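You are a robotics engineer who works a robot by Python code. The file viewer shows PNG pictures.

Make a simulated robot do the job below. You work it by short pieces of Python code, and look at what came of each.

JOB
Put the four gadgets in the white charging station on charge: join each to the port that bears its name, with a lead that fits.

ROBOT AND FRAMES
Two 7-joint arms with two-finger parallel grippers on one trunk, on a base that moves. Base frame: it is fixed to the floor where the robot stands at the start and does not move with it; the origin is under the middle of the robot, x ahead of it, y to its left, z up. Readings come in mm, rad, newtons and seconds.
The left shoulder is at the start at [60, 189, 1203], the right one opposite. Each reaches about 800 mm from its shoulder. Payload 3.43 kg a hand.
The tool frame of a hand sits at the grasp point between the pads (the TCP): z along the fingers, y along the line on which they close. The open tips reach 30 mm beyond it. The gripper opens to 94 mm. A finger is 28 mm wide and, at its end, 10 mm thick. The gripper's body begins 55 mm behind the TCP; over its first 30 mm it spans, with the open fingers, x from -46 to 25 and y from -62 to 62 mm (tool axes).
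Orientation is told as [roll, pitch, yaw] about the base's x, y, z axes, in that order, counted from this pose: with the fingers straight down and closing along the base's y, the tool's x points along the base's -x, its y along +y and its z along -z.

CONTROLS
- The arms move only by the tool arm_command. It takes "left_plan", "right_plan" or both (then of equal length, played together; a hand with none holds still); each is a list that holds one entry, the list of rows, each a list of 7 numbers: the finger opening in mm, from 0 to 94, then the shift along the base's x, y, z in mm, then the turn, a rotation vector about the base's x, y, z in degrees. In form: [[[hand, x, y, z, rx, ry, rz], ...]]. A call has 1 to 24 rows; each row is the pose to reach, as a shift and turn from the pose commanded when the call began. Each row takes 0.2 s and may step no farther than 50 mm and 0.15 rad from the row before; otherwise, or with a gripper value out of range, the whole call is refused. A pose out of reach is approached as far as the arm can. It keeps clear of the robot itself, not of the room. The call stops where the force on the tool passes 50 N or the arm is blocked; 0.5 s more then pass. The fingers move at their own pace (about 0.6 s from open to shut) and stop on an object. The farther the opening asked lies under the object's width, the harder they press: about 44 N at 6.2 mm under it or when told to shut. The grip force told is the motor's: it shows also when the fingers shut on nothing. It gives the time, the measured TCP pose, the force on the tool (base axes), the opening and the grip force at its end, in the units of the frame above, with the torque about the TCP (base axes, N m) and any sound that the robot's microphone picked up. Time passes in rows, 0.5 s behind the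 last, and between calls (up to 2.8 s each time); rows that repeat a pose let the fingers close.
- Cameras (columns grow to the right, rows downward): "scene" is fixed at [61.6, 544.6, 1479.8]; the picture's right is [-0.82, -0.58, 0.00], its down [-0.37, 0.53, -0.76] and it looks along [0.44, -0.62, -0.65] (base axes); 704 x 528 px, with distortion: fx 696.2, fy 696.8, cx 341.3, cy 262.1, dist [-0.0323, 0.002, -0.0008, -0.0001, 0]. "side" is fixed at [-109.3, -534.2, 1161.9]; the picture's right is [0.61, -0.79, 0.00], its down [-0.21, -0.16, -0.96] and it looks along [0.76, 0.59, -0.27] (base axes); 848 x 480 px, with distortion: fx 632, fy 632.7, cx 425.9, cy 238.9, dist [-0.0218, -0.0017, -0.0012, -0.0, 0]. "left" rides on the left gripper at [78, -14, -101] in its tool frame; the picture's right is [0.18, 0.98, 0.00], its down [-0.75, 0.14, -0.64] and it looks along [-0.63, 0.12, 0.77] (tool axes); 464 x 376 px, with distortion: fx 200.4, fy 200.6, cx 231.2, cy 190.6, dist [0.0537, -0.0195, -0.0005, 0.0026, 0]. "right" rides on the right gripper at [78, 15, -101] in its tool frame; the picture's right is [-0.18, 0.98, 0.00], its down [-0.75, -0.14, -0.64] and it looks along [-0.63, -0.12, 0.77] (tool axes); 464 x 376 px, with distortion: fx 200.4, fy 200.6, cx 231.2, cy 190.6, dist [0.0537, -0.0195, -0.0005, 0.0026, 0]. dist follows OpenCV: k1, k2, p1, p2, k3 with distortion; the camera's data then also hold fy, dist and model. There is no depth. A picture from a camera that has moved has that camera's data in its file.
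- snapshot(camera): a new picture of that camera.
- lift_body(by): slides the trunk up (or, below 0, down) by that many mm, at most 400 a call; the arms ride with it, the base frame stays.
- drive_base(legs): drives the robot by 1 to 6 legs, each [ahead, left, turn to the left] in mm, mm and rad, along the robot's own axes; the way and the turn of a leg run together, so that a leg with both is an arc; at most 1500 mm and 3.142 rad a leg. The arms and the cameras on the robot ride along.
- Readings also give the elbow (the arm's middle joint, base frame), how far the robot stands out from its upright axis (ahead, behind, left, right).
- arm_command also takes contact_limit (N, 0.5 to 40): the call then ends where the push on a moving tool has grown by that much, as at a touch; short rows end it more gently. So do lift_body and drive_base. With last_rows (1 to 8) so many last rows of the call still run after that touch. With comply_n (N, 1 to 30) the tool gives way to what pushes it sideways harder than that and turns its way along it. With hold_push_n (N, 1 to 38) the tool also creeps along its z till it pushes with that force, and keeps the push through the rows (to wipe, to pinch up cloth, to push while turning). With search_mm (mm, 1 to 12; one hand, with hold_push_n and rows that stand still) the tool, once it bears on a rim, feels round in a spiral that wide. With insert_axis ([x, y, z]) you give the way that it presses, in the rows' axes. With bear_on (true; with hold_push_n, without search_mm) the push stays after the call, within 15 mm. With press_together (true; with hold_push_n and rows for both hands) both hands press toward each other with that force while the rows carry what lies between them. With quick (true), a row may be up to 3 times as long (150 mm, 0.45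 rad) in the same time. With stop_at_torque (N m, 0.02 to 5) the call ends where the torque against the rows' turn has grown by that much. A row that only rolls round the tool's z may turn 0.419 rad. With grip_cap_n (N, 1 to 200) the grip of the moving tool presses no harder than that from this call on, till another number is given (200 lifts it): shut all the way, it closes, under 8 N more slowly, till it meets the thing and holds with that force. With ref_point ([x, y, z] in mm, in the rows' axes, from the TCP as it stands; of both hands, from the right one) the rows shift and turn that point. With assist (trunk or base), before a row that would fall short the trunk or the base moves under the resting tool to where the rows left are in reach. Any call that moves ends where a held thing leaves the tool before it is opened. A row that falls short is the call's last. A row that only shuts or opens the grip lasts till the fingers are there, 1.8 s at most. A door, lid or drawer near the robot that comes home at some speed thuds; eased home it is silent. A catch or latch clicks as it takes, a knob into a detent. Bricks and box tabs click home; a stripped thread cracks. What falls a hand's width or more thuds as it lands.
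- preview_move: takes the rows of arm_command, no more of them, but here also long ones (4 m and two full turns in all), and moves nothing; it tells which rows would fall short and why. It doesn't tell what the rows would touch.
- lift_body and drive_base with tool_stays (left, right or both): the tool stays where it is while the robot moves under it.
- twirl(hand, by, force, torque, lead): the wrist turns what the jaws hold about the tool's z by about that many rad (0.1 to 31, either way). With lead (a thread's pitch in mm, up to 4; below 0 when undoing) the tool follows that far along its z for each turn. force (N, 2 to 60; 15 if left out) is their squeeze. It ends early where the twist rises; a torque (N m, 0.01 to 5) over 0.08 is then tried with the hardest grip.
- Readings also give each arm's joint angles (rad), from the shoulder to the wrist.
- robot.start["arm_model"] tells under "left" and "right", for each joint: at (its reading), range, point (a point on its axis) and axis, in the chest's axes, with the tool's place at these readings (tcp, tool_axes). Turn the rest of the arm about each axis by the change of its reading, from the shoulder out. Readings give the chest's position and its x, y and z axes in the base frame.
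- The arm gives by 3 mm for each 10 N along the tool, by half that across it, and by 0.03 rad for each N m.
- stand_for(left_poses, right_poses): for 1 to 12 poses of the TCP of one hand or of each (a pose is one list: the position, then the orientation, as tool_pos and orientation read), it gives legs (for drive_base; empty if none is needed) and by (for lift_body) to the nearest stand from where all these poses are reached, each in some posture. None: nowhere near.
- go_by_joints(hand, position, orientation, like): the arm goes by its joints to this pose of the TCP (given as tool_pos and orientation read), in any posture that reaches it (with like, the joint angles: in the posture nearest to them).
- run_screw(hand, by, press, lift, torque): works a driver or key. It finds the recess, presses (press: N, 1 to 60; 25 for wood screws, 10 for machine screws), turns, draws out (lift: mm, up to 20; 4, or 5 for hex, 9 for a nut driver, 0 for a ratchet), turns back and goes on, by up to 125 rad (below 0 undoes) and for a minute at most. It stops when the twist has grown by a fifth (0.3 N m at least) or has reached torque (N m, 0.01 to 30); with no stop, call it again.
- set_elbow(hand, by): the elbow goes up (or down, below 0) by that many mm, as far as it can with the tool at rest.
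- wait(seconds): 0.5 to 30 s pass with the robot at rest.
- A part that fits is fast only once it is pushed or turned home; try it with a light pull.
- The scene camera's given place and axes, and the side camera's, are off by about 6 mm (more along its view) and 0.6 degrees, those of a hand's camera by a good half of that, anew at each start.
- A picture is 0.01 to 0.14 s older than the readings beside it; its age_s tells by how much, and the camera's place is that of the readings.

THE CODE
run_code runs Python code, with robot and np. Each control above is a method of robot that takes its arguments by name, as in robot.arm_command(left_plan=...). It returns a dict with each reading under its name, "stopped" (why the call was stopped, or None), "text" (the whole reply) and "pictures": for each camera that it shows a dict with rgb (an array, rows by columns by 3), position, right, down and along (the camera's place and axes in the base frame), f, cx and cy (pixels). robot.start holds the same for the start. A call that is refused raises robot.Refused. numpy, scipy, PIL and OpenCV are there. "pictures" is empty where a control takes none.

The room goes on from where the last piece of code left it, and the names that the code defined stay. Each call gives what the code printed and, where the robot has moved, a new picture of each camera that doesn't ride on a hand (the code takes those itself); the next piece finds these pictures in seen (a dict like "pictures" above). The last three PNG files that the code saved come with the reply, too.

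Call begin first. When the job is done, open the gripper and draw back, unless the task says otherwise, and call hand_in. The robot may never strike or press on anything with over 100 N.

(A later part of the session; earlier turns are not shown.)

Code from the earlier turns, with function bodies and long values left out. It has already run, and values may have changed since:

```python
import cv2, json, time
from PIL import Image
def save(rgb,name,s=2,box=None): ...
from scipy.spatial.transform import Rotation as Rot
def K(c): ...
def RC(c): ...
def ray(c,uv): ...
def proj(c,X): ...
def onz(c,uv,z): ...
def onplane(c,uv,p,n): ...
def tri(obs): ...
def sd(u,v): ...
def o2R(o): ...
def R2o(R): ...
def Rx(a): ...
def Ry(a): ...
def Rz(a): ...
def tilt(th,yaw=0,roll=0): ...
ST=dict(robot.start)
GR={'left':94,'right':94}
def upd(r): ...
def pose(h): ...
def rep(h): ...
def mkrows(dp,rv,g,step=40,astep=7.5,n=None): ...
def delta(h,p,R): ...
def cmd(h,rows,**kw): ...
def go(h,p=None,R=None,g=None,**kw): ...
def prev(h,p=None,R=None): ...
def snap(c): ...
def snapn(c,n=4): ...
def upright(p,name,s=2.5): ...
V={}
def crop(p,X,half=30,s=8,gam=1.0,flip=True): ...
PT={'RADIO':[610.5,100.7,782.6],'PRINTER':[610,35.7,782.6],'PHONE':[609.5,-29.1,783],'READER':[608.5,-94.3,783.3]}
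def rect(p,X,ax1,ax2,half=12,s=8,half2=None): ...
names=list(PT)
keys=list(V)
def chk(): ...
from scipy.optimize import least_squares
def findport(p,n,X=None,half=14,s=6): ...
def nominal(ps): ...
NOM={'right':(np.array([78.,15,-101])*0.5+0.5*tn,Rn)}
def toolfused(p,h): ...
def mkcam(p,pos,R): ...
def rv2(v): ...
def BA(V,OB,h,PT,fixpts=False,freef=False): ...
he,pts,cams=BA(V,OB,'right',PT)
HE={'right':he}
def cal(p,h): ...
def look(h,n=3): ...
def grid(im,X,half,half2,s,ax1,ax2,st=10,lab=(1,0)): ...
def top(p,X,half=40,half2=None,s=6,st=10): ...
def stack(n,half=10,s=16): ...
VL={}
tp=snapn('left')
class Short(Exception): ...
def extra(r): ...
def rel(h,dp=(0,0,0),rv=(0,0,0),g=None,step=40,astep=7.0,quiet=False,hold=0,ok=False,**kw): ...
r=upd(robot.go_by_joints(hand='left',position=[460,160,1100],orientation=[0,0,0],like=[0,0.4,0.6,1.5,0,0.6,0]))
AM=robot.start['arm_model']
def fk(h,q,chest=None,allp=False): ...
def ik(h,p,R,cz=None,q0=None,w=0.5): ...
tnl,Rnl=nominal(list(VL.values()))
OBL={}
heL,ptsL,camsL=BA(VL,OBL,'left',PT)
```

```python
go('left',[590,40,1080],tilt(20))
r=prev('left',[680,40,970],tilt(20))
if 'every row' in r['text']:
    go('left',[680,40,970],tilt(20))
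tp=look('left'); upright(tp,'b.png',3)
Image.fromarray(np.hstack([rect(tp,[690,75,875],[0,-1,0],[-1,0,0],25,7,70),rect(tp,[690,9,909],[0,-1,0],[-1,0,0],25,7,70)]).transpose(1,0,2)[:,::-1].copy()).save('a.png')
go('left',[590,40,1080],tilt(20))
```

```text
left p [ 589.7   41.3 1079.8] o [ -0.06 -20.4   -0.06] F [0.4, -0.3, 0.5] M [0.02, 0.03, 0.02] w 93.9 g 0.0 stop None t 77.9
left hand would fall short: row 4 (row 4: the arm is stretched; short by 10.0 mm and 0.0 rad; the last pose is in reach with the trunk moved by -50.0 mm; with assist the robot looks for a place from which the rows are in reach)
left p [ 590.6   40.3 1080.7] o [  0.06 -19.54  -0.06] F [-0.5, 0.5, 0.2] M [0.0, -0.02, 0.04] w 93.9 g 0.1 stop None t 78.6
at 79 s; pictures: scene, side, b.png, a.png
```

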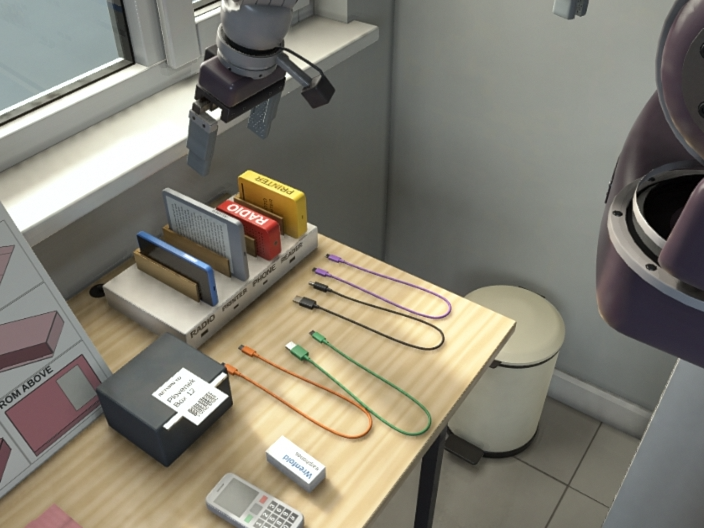

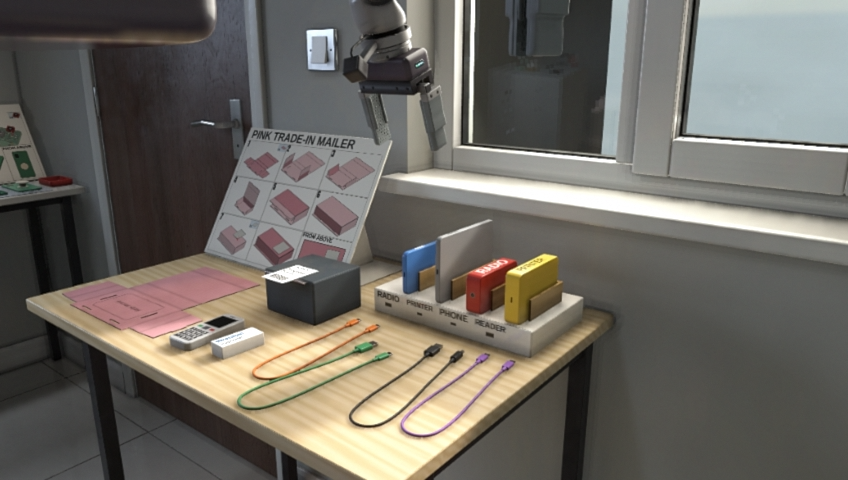

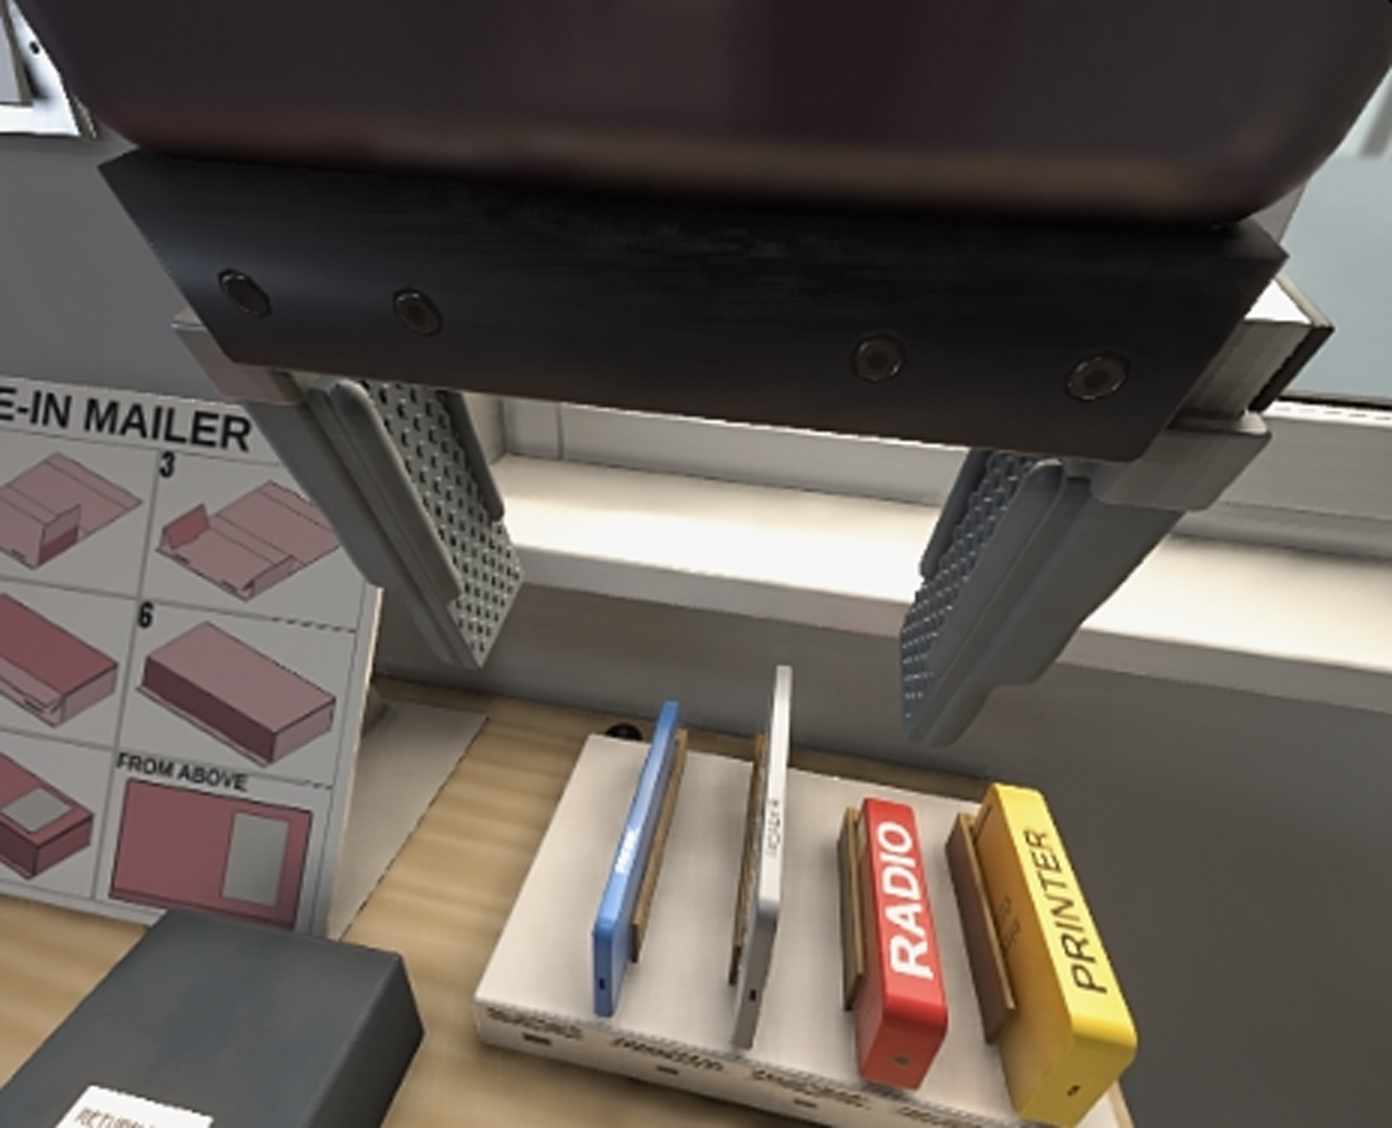

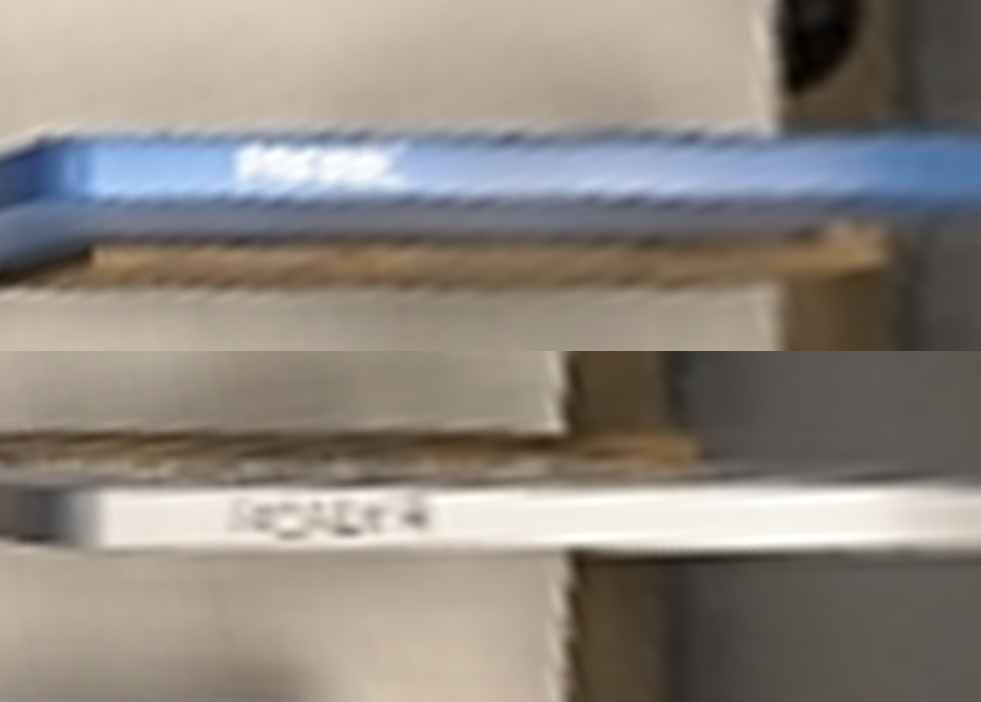

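```python
PT0=dict(PT)
c0=np.mean([PT0[n] for n in names[:4]],0)
Rl=Rx(-np.degrees((PT0['RADIO'][2]-PT0['READER'][2])/(PT0['RADIO'][1]-PT0['READER'][1])))
for n in names: PT[n]=Rl@(PT0[n]-c0)+c0+np.array([0,0.4,0.3]); print(n,PT[n])
ACT=set(names)
def loc(p,h,use=None,thr=0.9,verbose=True,extra_obs=()):
    q=cal(p,h); tp,R=q['tool']; obs=[]
    for n in (use or ACT):
        Y=(PT[n]-q['position'])@RC(q)
        if Y[2]<20: continue
        uv,sc=findport(q,n,half=12)
        if sc>thr: obs.append((n,PT[n],uv))
    obs+=list(extra_obs)
    def mk(x):
        R2=rv2(x[3:])@R; c=mkcam(q,tp+x[:3]+R2@HE[h][0],R2@HE[h][1]); c['tool']=(tp+x[:3],R2); return c
    def f(x):
        c=mk(x); return np.concatenate([(proj(c,X)-uv)/0.1 for n,X,uv in obs]+[x[:3]/1.0,x[3:]/0.25])
    s=least_squares(f,np.zeros(6),loss='soft_l1',f_scale=1.5); c=mk(s.x); c['corr']=s.x
    if verbose: print('loc',h,'tool',c['tool'][0],np.degrees(R2o(c['tool'][1])),'corr',s.x,{n:round(float(np.linalg.norm(proj(c,X)-uv)),2) for n,X,uv in obs})
    return c
def see(h,n=2,**kw): return loc(snapn(h,n),h,**kw)
for k in keys: V[k]=loc(V[k],'right')
go('left',[500,190,1200],tilt(25))
go('left',[500,190,1310],tilt(30))
go('right',[400,-200,1200],tilt(9))
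r=upd(robot.lift_body(by=1100-ST['chest position'][2])); print(extra(r)); rep('left'); rep('right'); print(ST['chest position'],ST['left_joint angles'],ST['right_joint angles'])
```

```text
RADIO [624.45 108.91 779.7 ]
PRINTER [624.41  42.81 779.76]
PHONE [624.55 -23.3  779.76]
READER [624.56 -89.52 779.7 ]
phone [626.64  75.95 838.84]
reader [626.74   9.93 856.99]
radio [626.48 -56.35 834.01]
printer [ 626.6  -122.41  842.11]
loc right tool [ 570.55 -114.98  810.64] [ -0.27 -37.55   0.1 ] corr [ 0.52  0.11  0.53 -0.18 -0.03 -0.05] {'READER': 0.04, 'PRINTER': 0.06, 'reader': 0.05}
loc right tool [570.98 -49.51 813.6 ] [ -0.65 -38.33   0.39] corr [ 0.08  0.17  0.12 -0.24 -0.08 -0.05] {'RADIO': 0.07, 'READER': 0.07, 'PRINTER': 0.06, 'phone': 0.03, 'PHONE': 0.05, 'radio': 0.05}
loc right tool [570.7   15.07 812.76] [ -0.09 -38.05   0.46] corr [-0.04  0.55  0.32 -0.23 -0.02  0.01] {'RADIO': 0.03, 'PRINTER': 0.05, 'PHONE': 0.02}
loc right tool [569.39  70.71 816.01] [ -0.04 -38.47  -0.11] corr [-0.46  0.41  0.22 -0.19 -0.24  0.13] {'RADIO': 0.18, 'READER': 0.29, 'printer': 0.16, 'PRINTER': 0.08, 'phone': 0.2}
loc right tool [543.57  21.69 865.59] [ -0.55 -29.75  -0.04] corr [-0.74  0.72 -0.2  -0.31  0.11 -0.01] {'RADIO': 0.03, 'READER': 0.07, 'PRINTER': 0.04, 'phone': 0.05, 'PHONE': 0.09, 'reader': 0.07}
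loc right tool [545.79 -30.75 862.26] [ -0.03 -24.6   25.27] corr [ 0.03  0.66 -0.28 -0.27 -0.04  0.  ] {'READER': 0.07, 'printer': 0.03, 'PRINTER': 0.03, 'phone': 0.05, 'PHONE': 0.03, 'reader': 0.06, 'radio': 0.03}
loc right tool [ 546.12 -130.94  861.16] [ -0.49 -24.76  29.99] corr [-0.19  1.18  1.18 -0.21 -0.07  0.17] {'READER': 0.03, 'printer': 0.04, 'PHONE': 0.01, 'radio': 0.02}
loc right tool [539.03 -97.71 863.18] [ 27.94 -27.44  -8.39] corr [ 0.31  1.07  0.46 -0.17 -0.09  0.04] {'RADIO': 0.04, 'READER': 0.03, 'printer': 0.03, 'PRINTER': 0.05, 'phone': 0.02, 'PHONE': 0.06, 'radio': 0.03}
loc right tool [543.83 -72.2  861.97] [  9.06 -19.71  -1.87] corr [ 0.45  0.31  0.84 -0.22 -0.14  0.16] {'RADIO': 0.06, 'READER': 0.09, 'printer': 0.13, 'PRINTER': 0.07, 'phone': 0.08, 'PHONE': 0.07, 'radio': 0.06}
loc right tool [538.67 -19.35 866.22] [ -0.61 -24.9  -24.68] corr [ 0.14  0.89  0.56 -0.24  0.08  0.06] {'RADIO': 0.04, 'READER': 0.02, 'printer': 0.04, 'PRINTER': 0.02, 'phone': 0.05, 'PHONE': 0.04, 'radio': 0.09}
loc right tool [537.24  21.38 874.05] [-28.16 -26.96   8.73] corr [-0.14  0.81  0.04 -0.27  0.07 -0.04] {'RADIO': 0.01, 'READER': 0.04, 'PHONE': 0.04, 'reader': 0.05, 'radio': 0.11}
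loc right tool [480.35 -19.37 880.25] [ -0.87 -40.     0.29] corr [-0.43  0.76  0.69 -0.21 -0.13  0.03] {'RADIO': 0.01, 'READER': 0.06, 'PRINTER': 0.04, 'PHONE': 0.02, 'reader': 0.12, 'radio': 0.12}
loc right tool [498.99 -50.21 921.1 ] [  0.   -10.16  -0.06] corr [ 0.23  1.2   0.76 -0.19 -0.02  0.07] {'RADIO': 0.02, 'READER': 0.05, 'printer': 0.07, 'PHONE': 0.01, 'reader': 0.01, 'radio': 0.07}
loc right tool [ 549.95 -110.16  854.19] [ -0.29 -39.69   0.2 ] corr [-0.05  0.53  0.98 -0.21 -0.07 -0.05] {'READER': 0.08, 'printer': 0.03, 'PRINTER': 0.03, 'phone': 0.04, 'PHONE': 0.02, 'reader': 0.03, 'radio': 0.06}
left p [ 498.5  188.6 1197.1] o [  0.23 -25.21  -0.11] F [0.5, 0.1, 0.6] M [-0.02, 0.0, 0.01] w 93.9 g 0.1 stop None t 80.7
left p [ 499.2  190.2 1313.5] o [ -0.4  -29.85   0.4 ] F [0.8, -0.4, 0.3] M [-0.01, -0.02, -0.01] w 93.9 g 0.0 stop None t 83.5
right p [ 399.5 -197.2 1199.9] o [-0.11 -8.94  0.17] F [0.2, 0.1, 0.7] M [0.0, 0.0, 0.04] w 9.9 g 0.0 stop None t 84.9
[]
left p [ 497.8  190.7 1035.3] o [ -0.4  -29.85   0.4 ] F [0.2, 0.5, 0.2] M [-0.01, 0.0, 0.01] w 93.9 g 0.2 stop None t 88.8
right p [ 400.7 -196.9  920.4] o [-0.06 -9.11  0.06] F [0.3, 0.6, -0.5] M [-0.01, -0.01, 0.01] w 9.9 g 0.1 stop None t 88.8
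[1.5, 0.8, 1100.4] [0.012, 0.283, 0.047, 2.08, 0.051, 0.211, -0.054] [0.024, 0.103, 0.658, 1.901, 0.014, 0.318, -0.04]
at 89 s; pictures: scene, side
```

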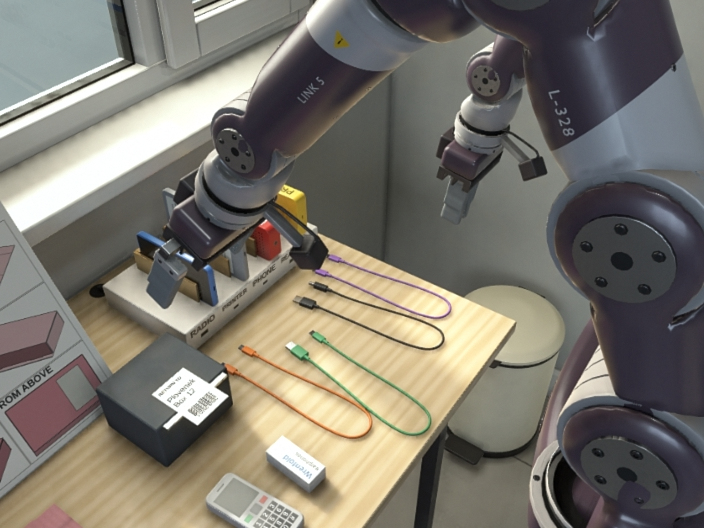

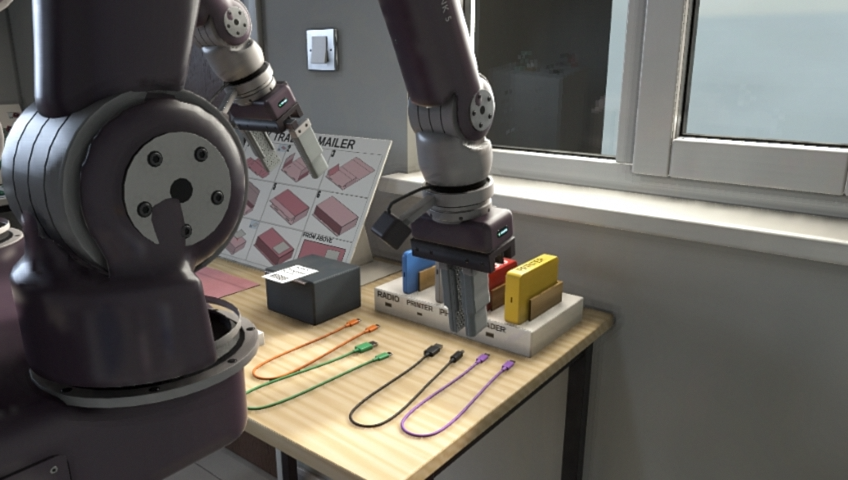

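```python
go('left',[500,240,1080],tilt(35))
go('right',[490,0,860],tilt(9),g=60)
g1=see('right')
go('right',[500,48,815],tilt(9,-4),g=40)
g2=see('right')
upright(g2,'a.png',2.5)
Image.fromarray(np.vstack([np.hstack([top(p,[505,35,z],40,35,6) for p in (g1,g2,V['c7'])]) for z in (765,768)])).save('b.png')
```

```text
left p [ 501.5  240.  1081.8] o [  0.06 -35.01   0.  ] F [-0.1, 0.3, 0.9] M [0.0, 0.01, 0.0] w 93.9 g 0.1 stop None t 89.7
right p [488.2   1.6 863.9] o [ 0.29 -9.28  0.  ] F [0.2, -0.7, 0.6] M [0.03, 0.0, -0.01] w 59.3 g 0.0 stop None t 92.0
loc right tool [489.11   1.79 864.12] [ 0.31 -9.35  0.1 ] corr [ 0.39  0.72  0.35  0.05 -0.09  0.11] {'PHONE': 0.01}
right p [500.9  47.2 814.1] o [-0.29 -8.94 -4.07] F [0.1, 0.7, 0.2] M [0.02, 0.02, 0.01] w 40.5 g 0.0 stop None t 92.9
loc right tool [501.74  46.6  814.07] [-0.34 -8.8  -4.07] corr [0. 0. 0. 0. 0. 0.] {}
at 93 s; pictures: scene, side, a.png, b.png
```

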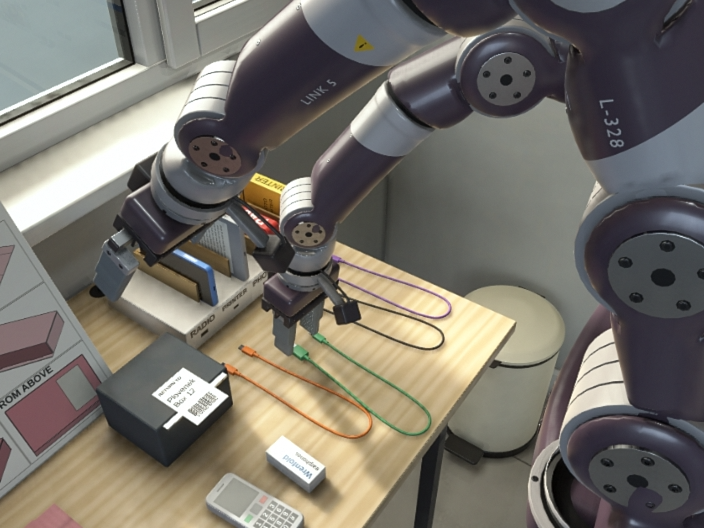

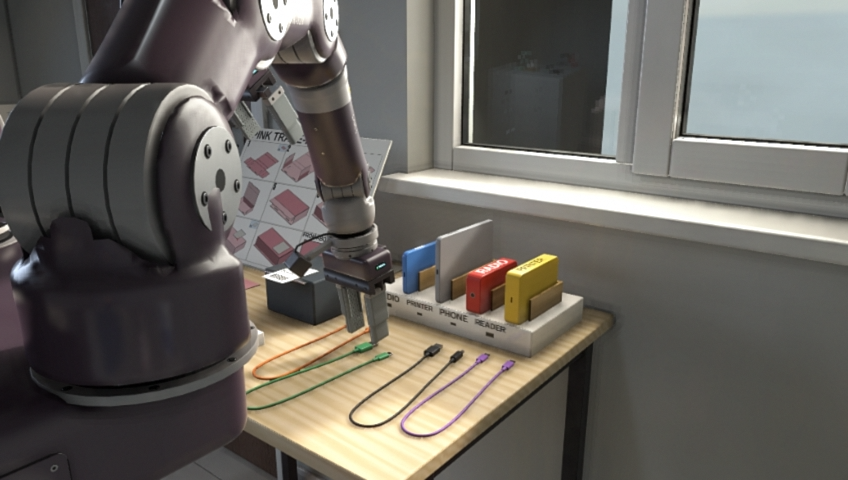

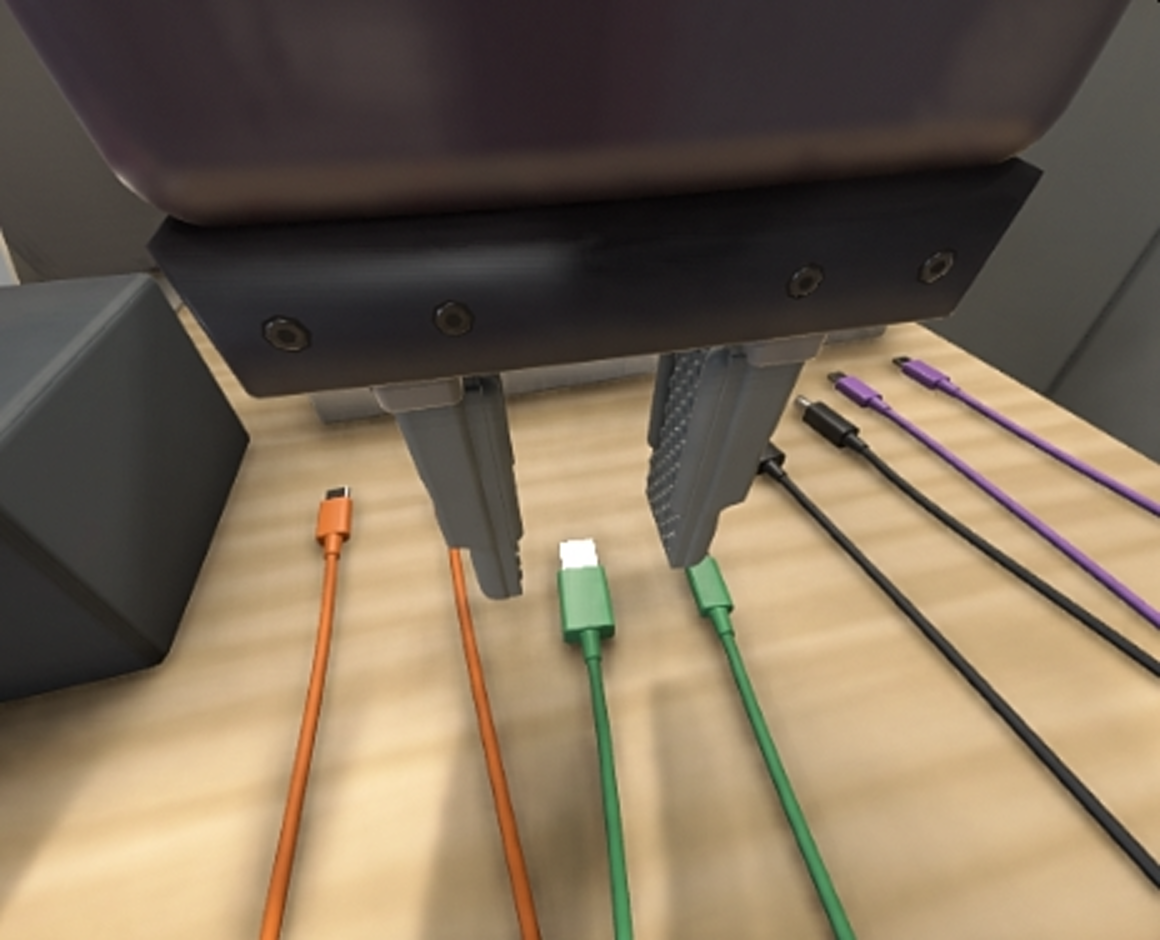

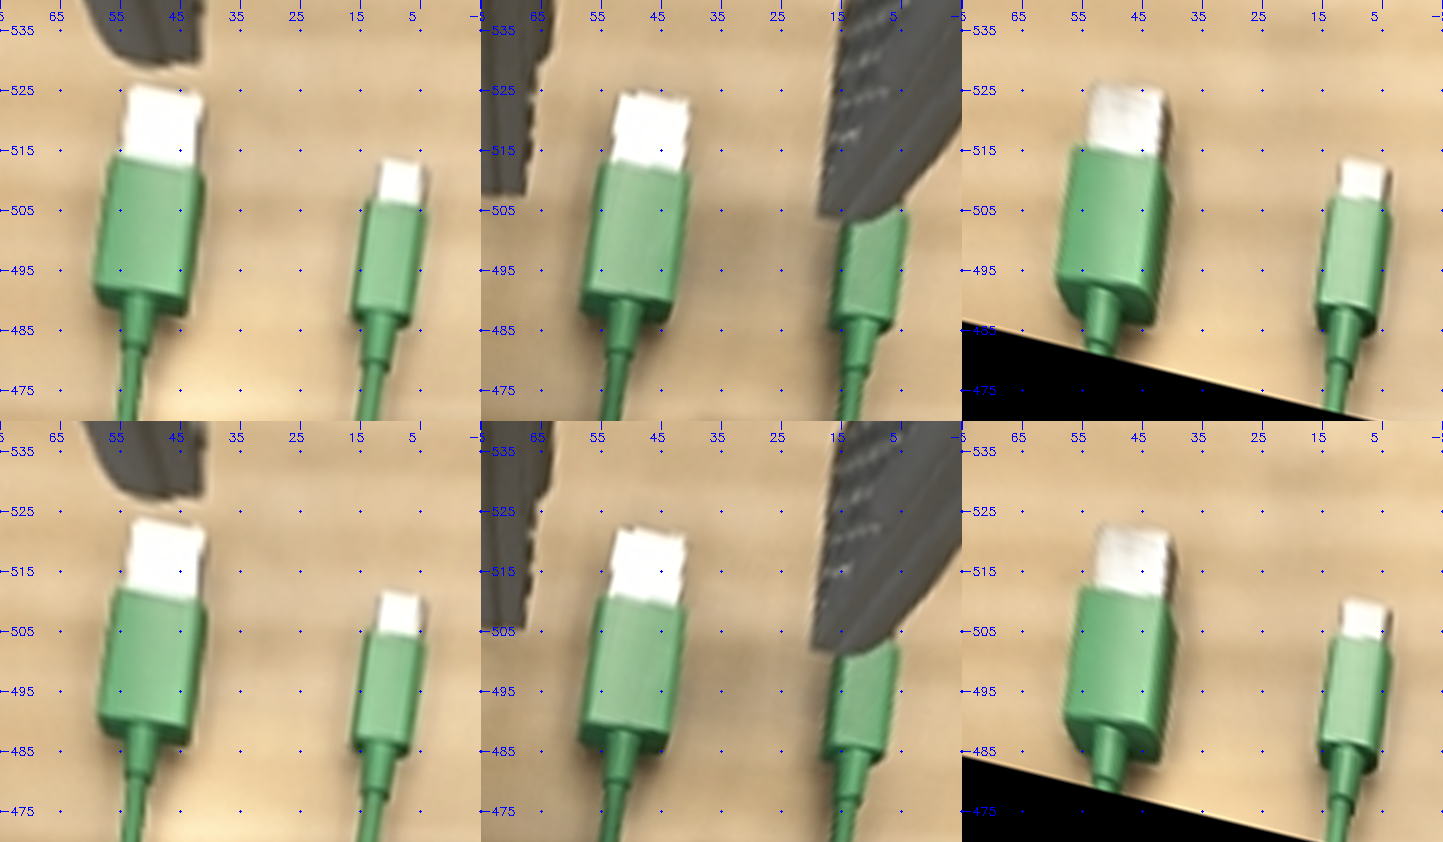

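```python
DIM={'A':dict(sl=12,sw=12,st=4.5,bl=22,bw=16,bt=8),'C':dict(sl=6.6,sw=8.3,st=2.4,bl=19,bw=11,bt=6),'B':dict(sl=9.5,sw=5.5,st=5.5,bl=22,bw=9,bt=9)}
def boxedges(x0,x1,y0,y1,z0,z1):
    P_=[np.array([x,y,z],float) for x in(x0,x1) for y in(y0,y1) for z in(z0,z1)]
    return [(P_[i],P_[j]) for i in range(8) for j in range(i) if bin(i^j).count('1')==1]
def plugedges(t):
    d=DIM[t]
    return boxedges(0,d['sl'],-d['sw']/2,d['sw']/2,-d['st']/2,d['st']/2)+boxedges(-d['bl'],0,-d['bw']/2,d['bw']/2,-d['bt']/2,d['bt']/2)+[(np.array([-d['bl'],0,0.]),np.array([-d['bl']-9,0,0.]))]
def fingeredges(w):
    return boxedges(-14,14,w/2,w/2+10,5,30)+boxedges(-14,14,-w/2-10,-w/2,5,30)
def overlay(c,X,items,half=35,s=9,gam=0.8,flip=True):
    u,v=proj(c,X); M=np.array([[s,0,-s*(u-half)],[0,s,-s*(v-half)]])
    im=cv2.warpAffine(c['rgb'],M,(int(2*half*s),int(2*half*s)),flags=cv2.INTER_CUBIC)
    im=(255*(im/255.)**gam).astype(np.uint8)
    for E,p,R,col in items:
        for a,b in E:
            uv=proj(c,[p+R@a,p+R@b]); uv=(uv-[u-half,v-half])*s
            cv2.line(im,tuple(np.round(uv[0]*16).astype(int).tolist()),tuple(np.round(uv[1]*16).astype(int).tolist()),col,1,cv2.LINE_AA,4)
    return np.ascontiguousarray(im[::-1,::-1]) if flip else im
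def graspT(sh,yaw,th,back=2.5,tz=760.):
    R=tilt(th,yaw); ax=Rz(yaw)@[1,0,0]
    p=np.array([sh[0],sh[1],0.])-ax*back-R@[-14,0,30]; p[2]=tz-(R@[14,0,30])[2]
    return p,R
sh=np.array([511.5,48,764]); yaw=-6
p,R=graspT(sh,yaw,7); print(p)
go('right',p+[0,0,12],R,g=27)
g3=see('right')
Image.fromarray(np.hstack([overlay(c,sh,[(plugedges('A'),sh,Rz(yaw),(255,0,0))]+([(fingeredges(27),*c['tool'],(0,0,255))] if c is g3 else []),45,7) for c in (V['c7'],g3)])).save('a.png')
r=rel('right',[0,0,-15],step=1.5,contact_limit=3,ok=True)
g4=see('right')
Image.fromarray(overlay(g4,sh,[(plugedges('A'),sh,Rz(yaw),(255,0,0)),(fingeredges(27),*g4['tool'],(0,0,255))],50,9)).save('b.png')
```

```text
[491.56  50.1  791.48]
right p [492.5  49.2 802.8] o [ 0.17 -7.1  -5.73] F [-1.4, -0.2, 0.1] M [0.0, 0.0, 0.01] w 26.4 g 0.0 stop None t 93.7
loc right tool [493.05  49.31 803.55] [ 0.18 -7.09 -5.64] corr [0. 0. 0. 0. 0. 0.] {}
right p [491.   49.2 791.3] o [ 0.17 -7.1  -5.73] F [-0.2, -0.7, -0.4] M [0.03, 0.01, 0.02] w 26.4 g 0.0 stop stopped in row 10 (right hand): the force on the tool changed by as much as was asked; the commanded pose now lies on the row's line, as far along as the tool got t 96.2
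  >> ["stopped in row 10 (right hand): the force on the tool changed by as much as was asked; the commanded pose now lies on the row's line, as far along as the tool got"]
loc right tool [491.72  48.72 791.18] [ 0.21 -7.07 -5.72] corr [0. 0. 0. 0. 0. 0.] {}
at 96 s; pictures: scene, side, a.png, b.png
```

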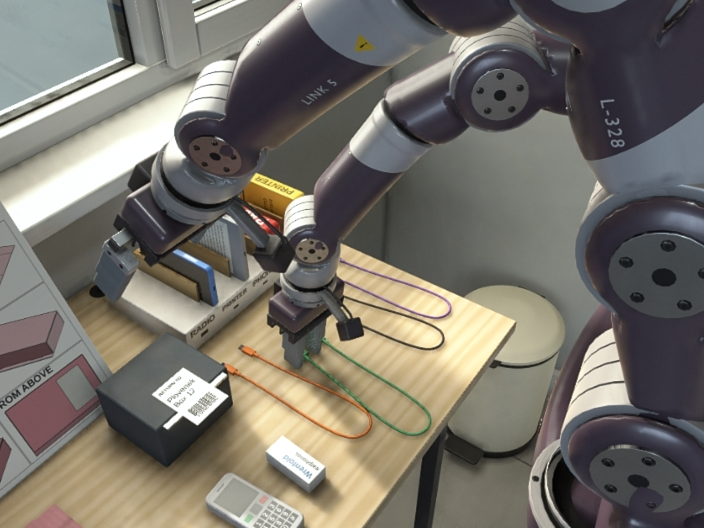

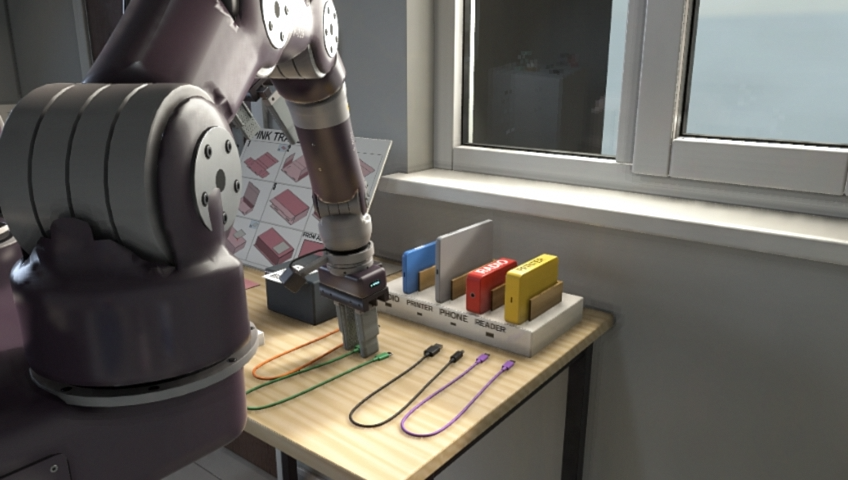

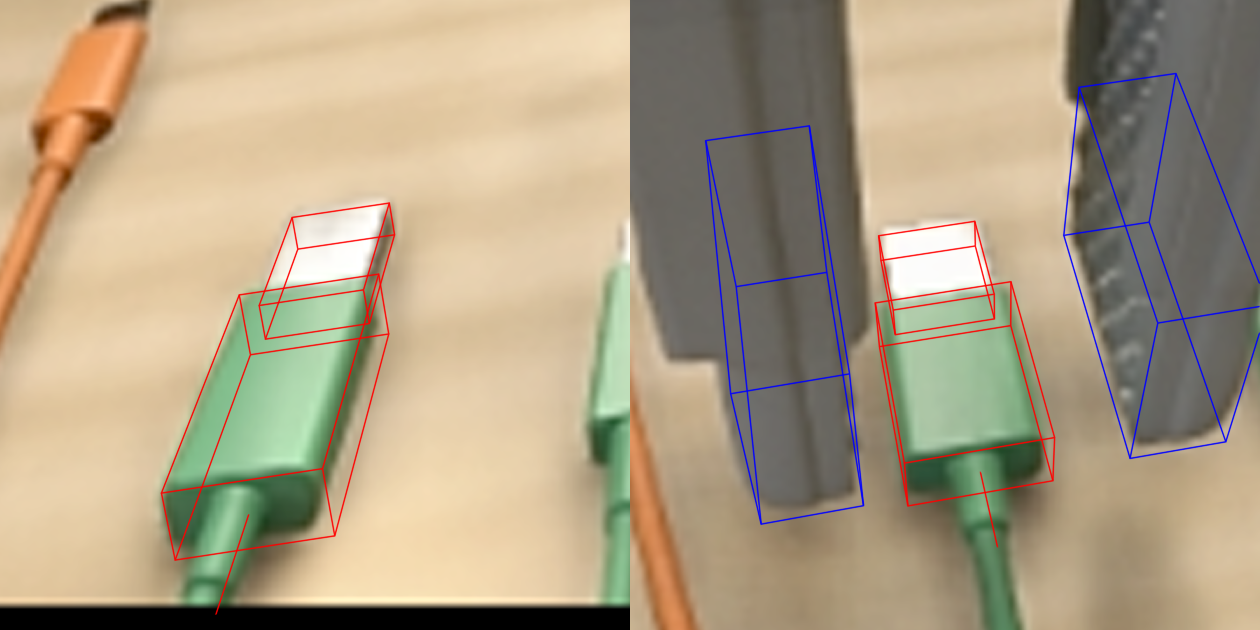

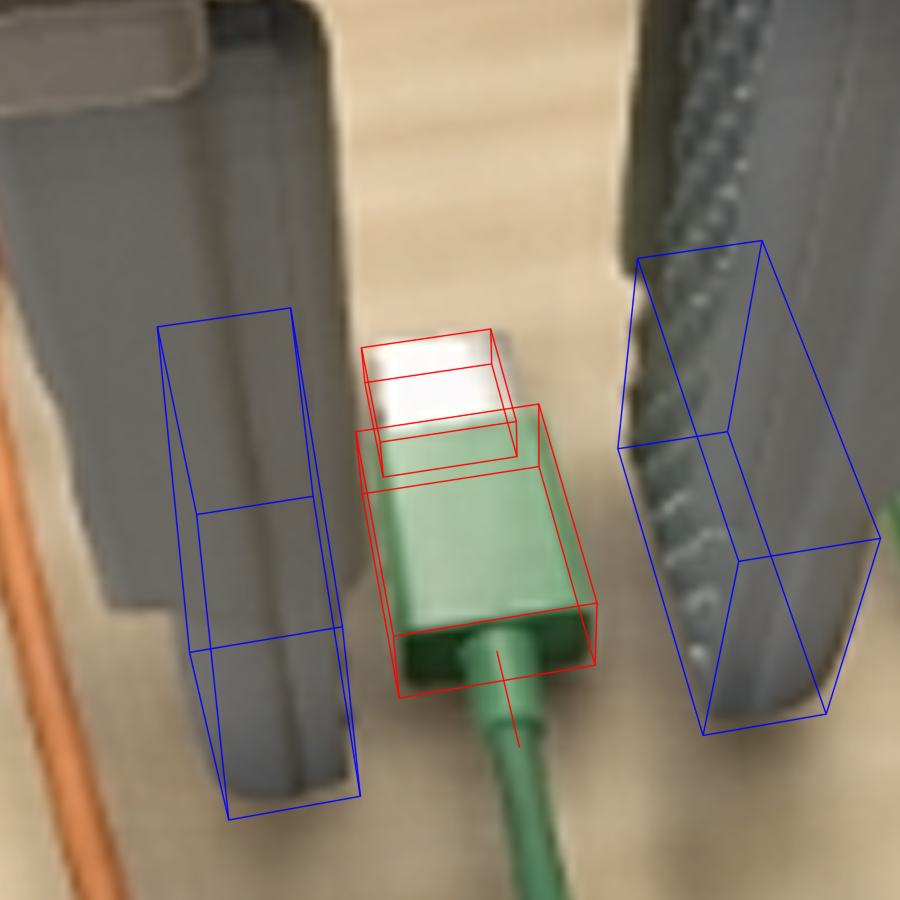

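```python
DIM['A'].update(bw=15.5,bt=7.5,bl=21.5)
rel('right',[0.3,0.5,0.3],g=20,quiet=True)
rel('right',g=0,hold=2)
g5=see('right')
rel('right',[0,0,25],step=8)
g6=see('right')
tp,TR=g5['tool']
shw=np.array([511.7,0,763.9]); ax=-TR[:,0]*[1,1,0]; ax/=np.linalg.norm(ax); shw[1]=tp[1]+(shw[0]-tp[0])*ax[1]/ax[0]
Rp=np.array([ax,np.cross([0,0,1],ax),[0,0,1]]).T
H=dict(t='A',p=TR.T@(shw-tp),R=TR.T@Rp); print(H)
def inhand(c,H): tp,TR=c['tool']; return tp+TR@H['p'],TR@H['R']
def ovh(c,H,half=35,s=9,more=()):
    p,R=inhand(c,H); return overlay(c,p,[(plugedges(H['t']),p,R,(255,0,0))]+list(more),half,s)
Image.fromarray(np.hstack([ovh(g5,H),ovh(g6,H)])).save('a.png')
```

```text
right p [492.9  50.5 792.1] o [ 0.06 -6.99 -5.73] F [1.2, 0.1, 0.0] M [-0.04, -0.04, -0.04] w 13.8 g 44.0 stop None t 97.7
loc right tool [493.3   49.86 791.89] [ 0.09 -6.99 -5.73] corr [0. 0. 0. 0. 0. 0.] {}
right p [491.9  51.1 816.8] o [ 0.06 -6.99 -5.73] F [0.7, -0.9, -0.3] M [0.04, -0.02, -0.05] w 13.8 g 43.9 stop None t 99.0
loc right tool [492.35  50.26 816.63] [ 0.11 -6.92 -5.69] corr [0. 0. 0. 0. 0. 0.] {}
{'t': 'A', 'p': array([-14.95,  -0.05,  30.03]), 'R': array([[-0.99,  0.  , -0.12],
       [-0.  ,  1.  ,  0.  ],
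       [ 0.12,  0.  , -0.99]])}
at 99 s; pictures: scene, side, a.png
```

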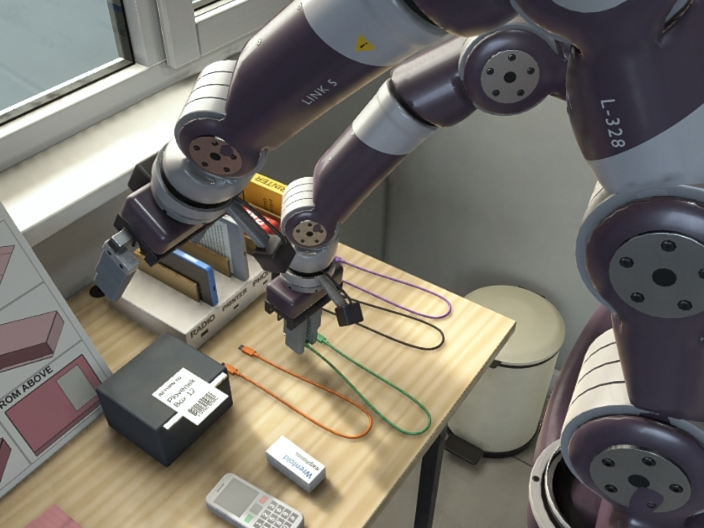

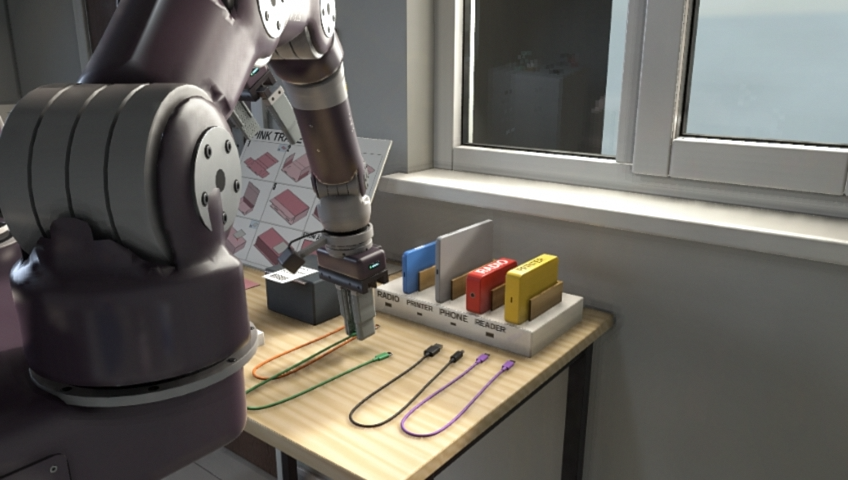

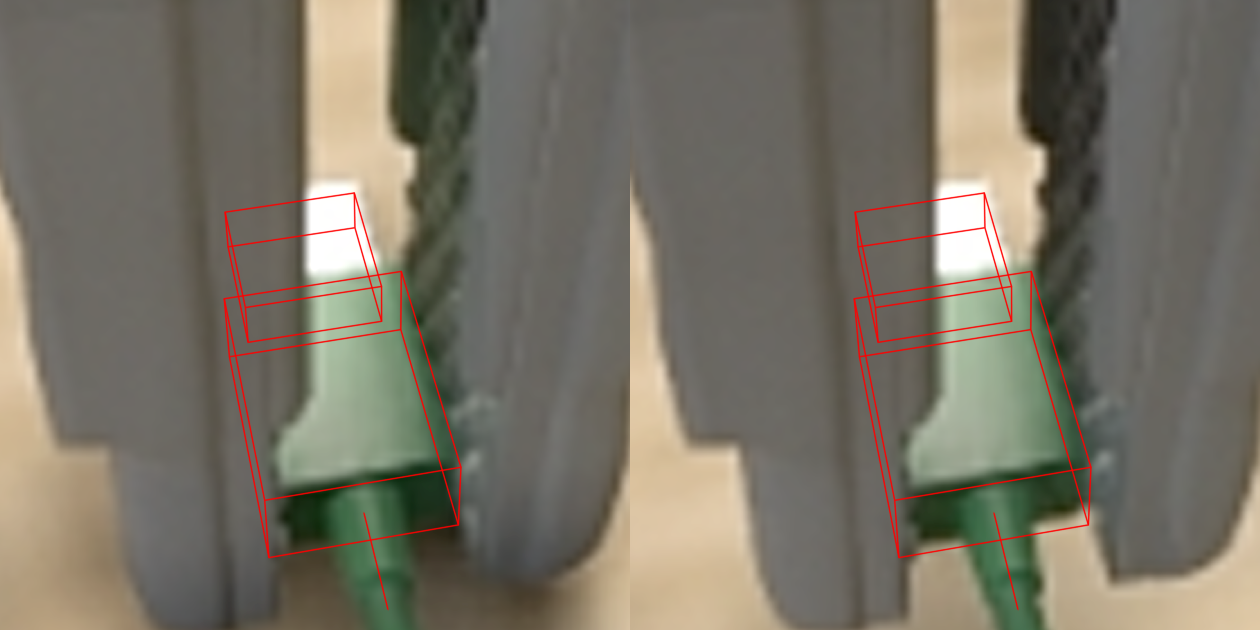

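```python
H['p']=np.array([-16.0,-0.3,29.6])
def toolfor(H,ps,Rs):
    TR=Rs@H['R'].T; return np.array(ps)-TR@H['p'],TR
p,R=toolfor(H,PT['READER']-[12+8,0,0],np.eye(3)); print(p)
go('right',[500,30,845],R,step=15)
go('right',[p[0]-10,p[1],845],R,step=15)
go('right',p,R,step=10)
g7=see('right'); print(inhand(g7,H)[0]-PT['READER'])
upright(g7,'b.png',2.5)
Image.fromarray(ovh(g7,H,45,9)).save('a.png')
```

```text
[585.08 -89.26 807.14]
right p [500.1  28.1 846.3] o [ 0.   -6.93 -0.29] F [-0.2, 0.0, -0.6] M [0.02, 0.0, 0.0] w 13.8 g 44.1 stop None t 100.1
right p [576.8 -88.1 843.9] o [ 0.23 -6.88  0.34] F [0.1, -0.5, -0.1] M [0.03, -0.02, -0.02] w 13.8 g 43.7 stop None t 102.7
right p [584.4 -88.4 806.1] o [ 0.11 -7.33 -0.29] F [-0.5, -0.3, -0.3] M [0.01, -0.04, -0.01] w 13.8 g 44.4 stop None t 104.2
loc right tool [584.76 -87.84 806.95] [-0.08 -7.36 -0.01] corr [ 0.02  0.75  0.9  -0.17 -0.02  0.25] {'PRINTER': 0.03, 'PHONE': 0.03, 'reader': 0.01}
[-20.14   1.33  -0.06]
at 104 s; pictures: scene, side, b.png, a.png
```

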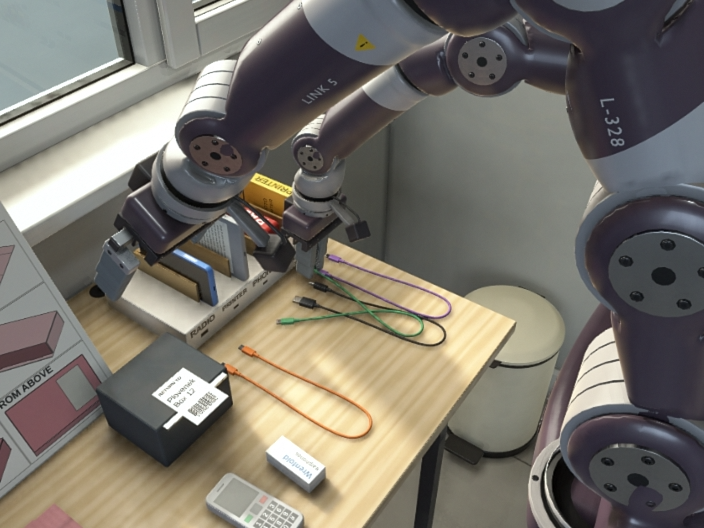

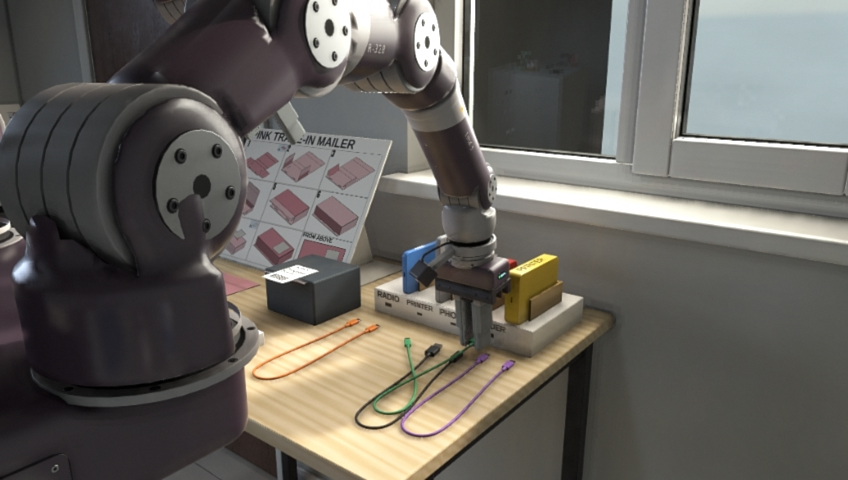

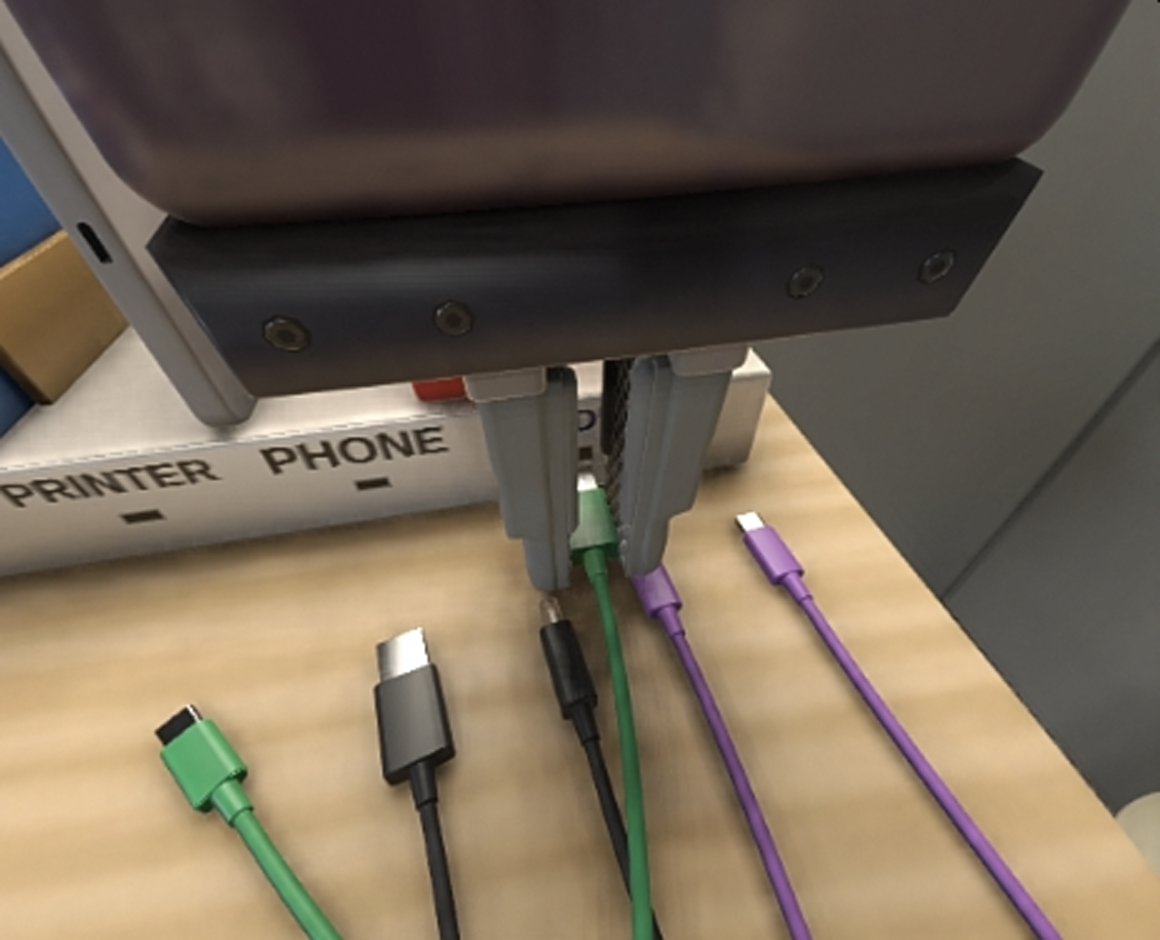

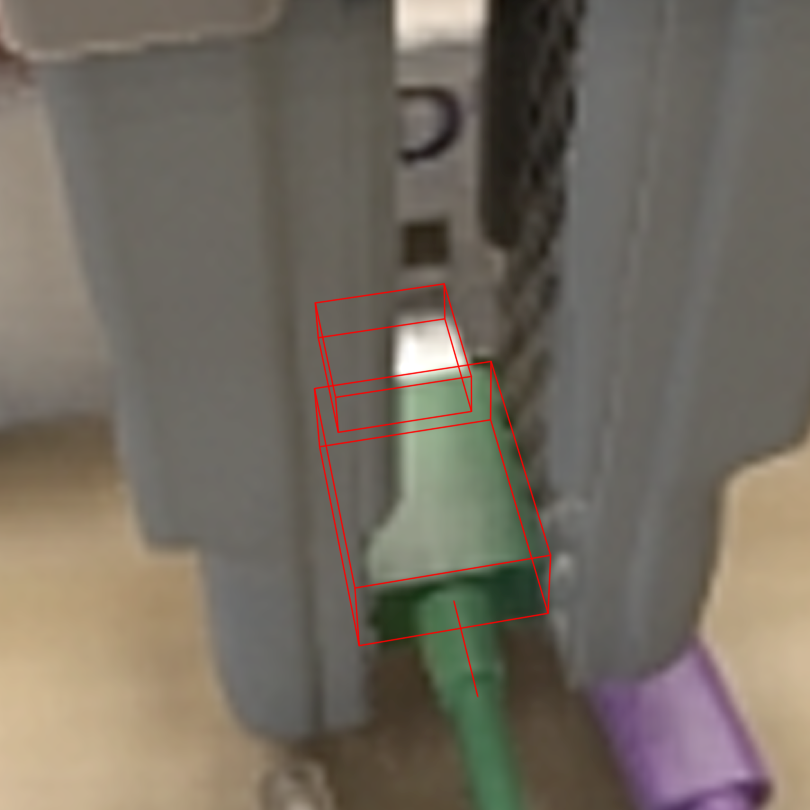

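```python
def sockedges(w,h): return boxedges(0,0,-w/2,w/2,-h/2,h/2)
def err(c,H,ps,Rs=np.eye(3)):
    p,R=inhand(c,H); tip=p+R[:,0]*DIM[H['t']]['sl']
    e=tip-ps; rv=Rot.from_matrix(R@Rs.T).as_rotvec(degrees=True); print('tip-socket',e,'rot',rv); return e,rv
rel('right',[5,-1.3,0],[0,0.4,0],step=3)
g8=see('right'); e,rv=err(g8,H,PT['READER'])
rel('right',[0,-e[1],-e[2]],quiet=True)
g8=see('right'); e,rv=err(g8,H,PT['READER'])
r=rel('right',[9,0,0],step=0.75,contact_limit=4,ok=True)
g9=see('right'); e,rv=err(g9,H,PT['READER'])
Image.fromarray(np.hstack([ovh(c,H,35,9,[(sockedges(13,5.5),PT['READER'],np.eye(3),(0,0,255))]) for c in (g8,g9)])).save('a.png')
```

```text
right p [589.6 -90.6 806.5] o [ 0.17 -6.53 -0.23] F [0.4, 0.3, -0.3] M [0.0, 0.01, 0.0] w 13.8 g 44.6 stop None t 105.1
loc right tool [589.02 -90.31 808.07] [-0.03 -6.5  -0.05] corr [-0.42  1.03  1.02 -0.25  0.07  0.15] {'PRINTER': 0.05, 'PHONE': 0.04, 'reader': 0.02}
tip-socket [-4.29 -1.14  0.67] rot [-0.12  0.48 -0.06]
loc right tool [588.87 -88.74 806.77] [-0.01 -6.57 -0.06] corr [ 0.04  0.25  0.83 -0.16 -0.02  0.14] {'PRINTER': 0.03, 'PHONE': 0.02, 'reader': 0.01}
tip-socket [-4.42  0.44 -0.6 ] rot [-0.09  0.42 -0.07]
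right p [594.6 -89.2 807.2] o [ 0.17 -6.59 -0.23] F [-0.8, -1.2, 2.7] M [0.02, -0.04, -0.02] w 13.8 g 44.1 stop stopped in row 10 (right hand): the force on the tool changed by as much as was asked; the commanded pose now lies on the row's line, as far along as the tool got t 108.3
  >> ["stopped in row 10 (right hand): the force on the tool changed by as much as was asked; the commanded pose now lies on the row's line, as far along as the tool got"]
loc right tool [595.42 -88.93 806.6 ] [ 0.02 -6.64 -0.07] corr [ 0.59  0.96 -0.38 -0.15  0.03  0.15] {'PRINTER': 0.03, 'PHONE': 0.04, 'reader': 0.01}
tip-socket [ 2.17  0.26 -0.73] rot [-0.07  0.35 -0.08]
at 108 s; pictures: scene, side, a.png
```

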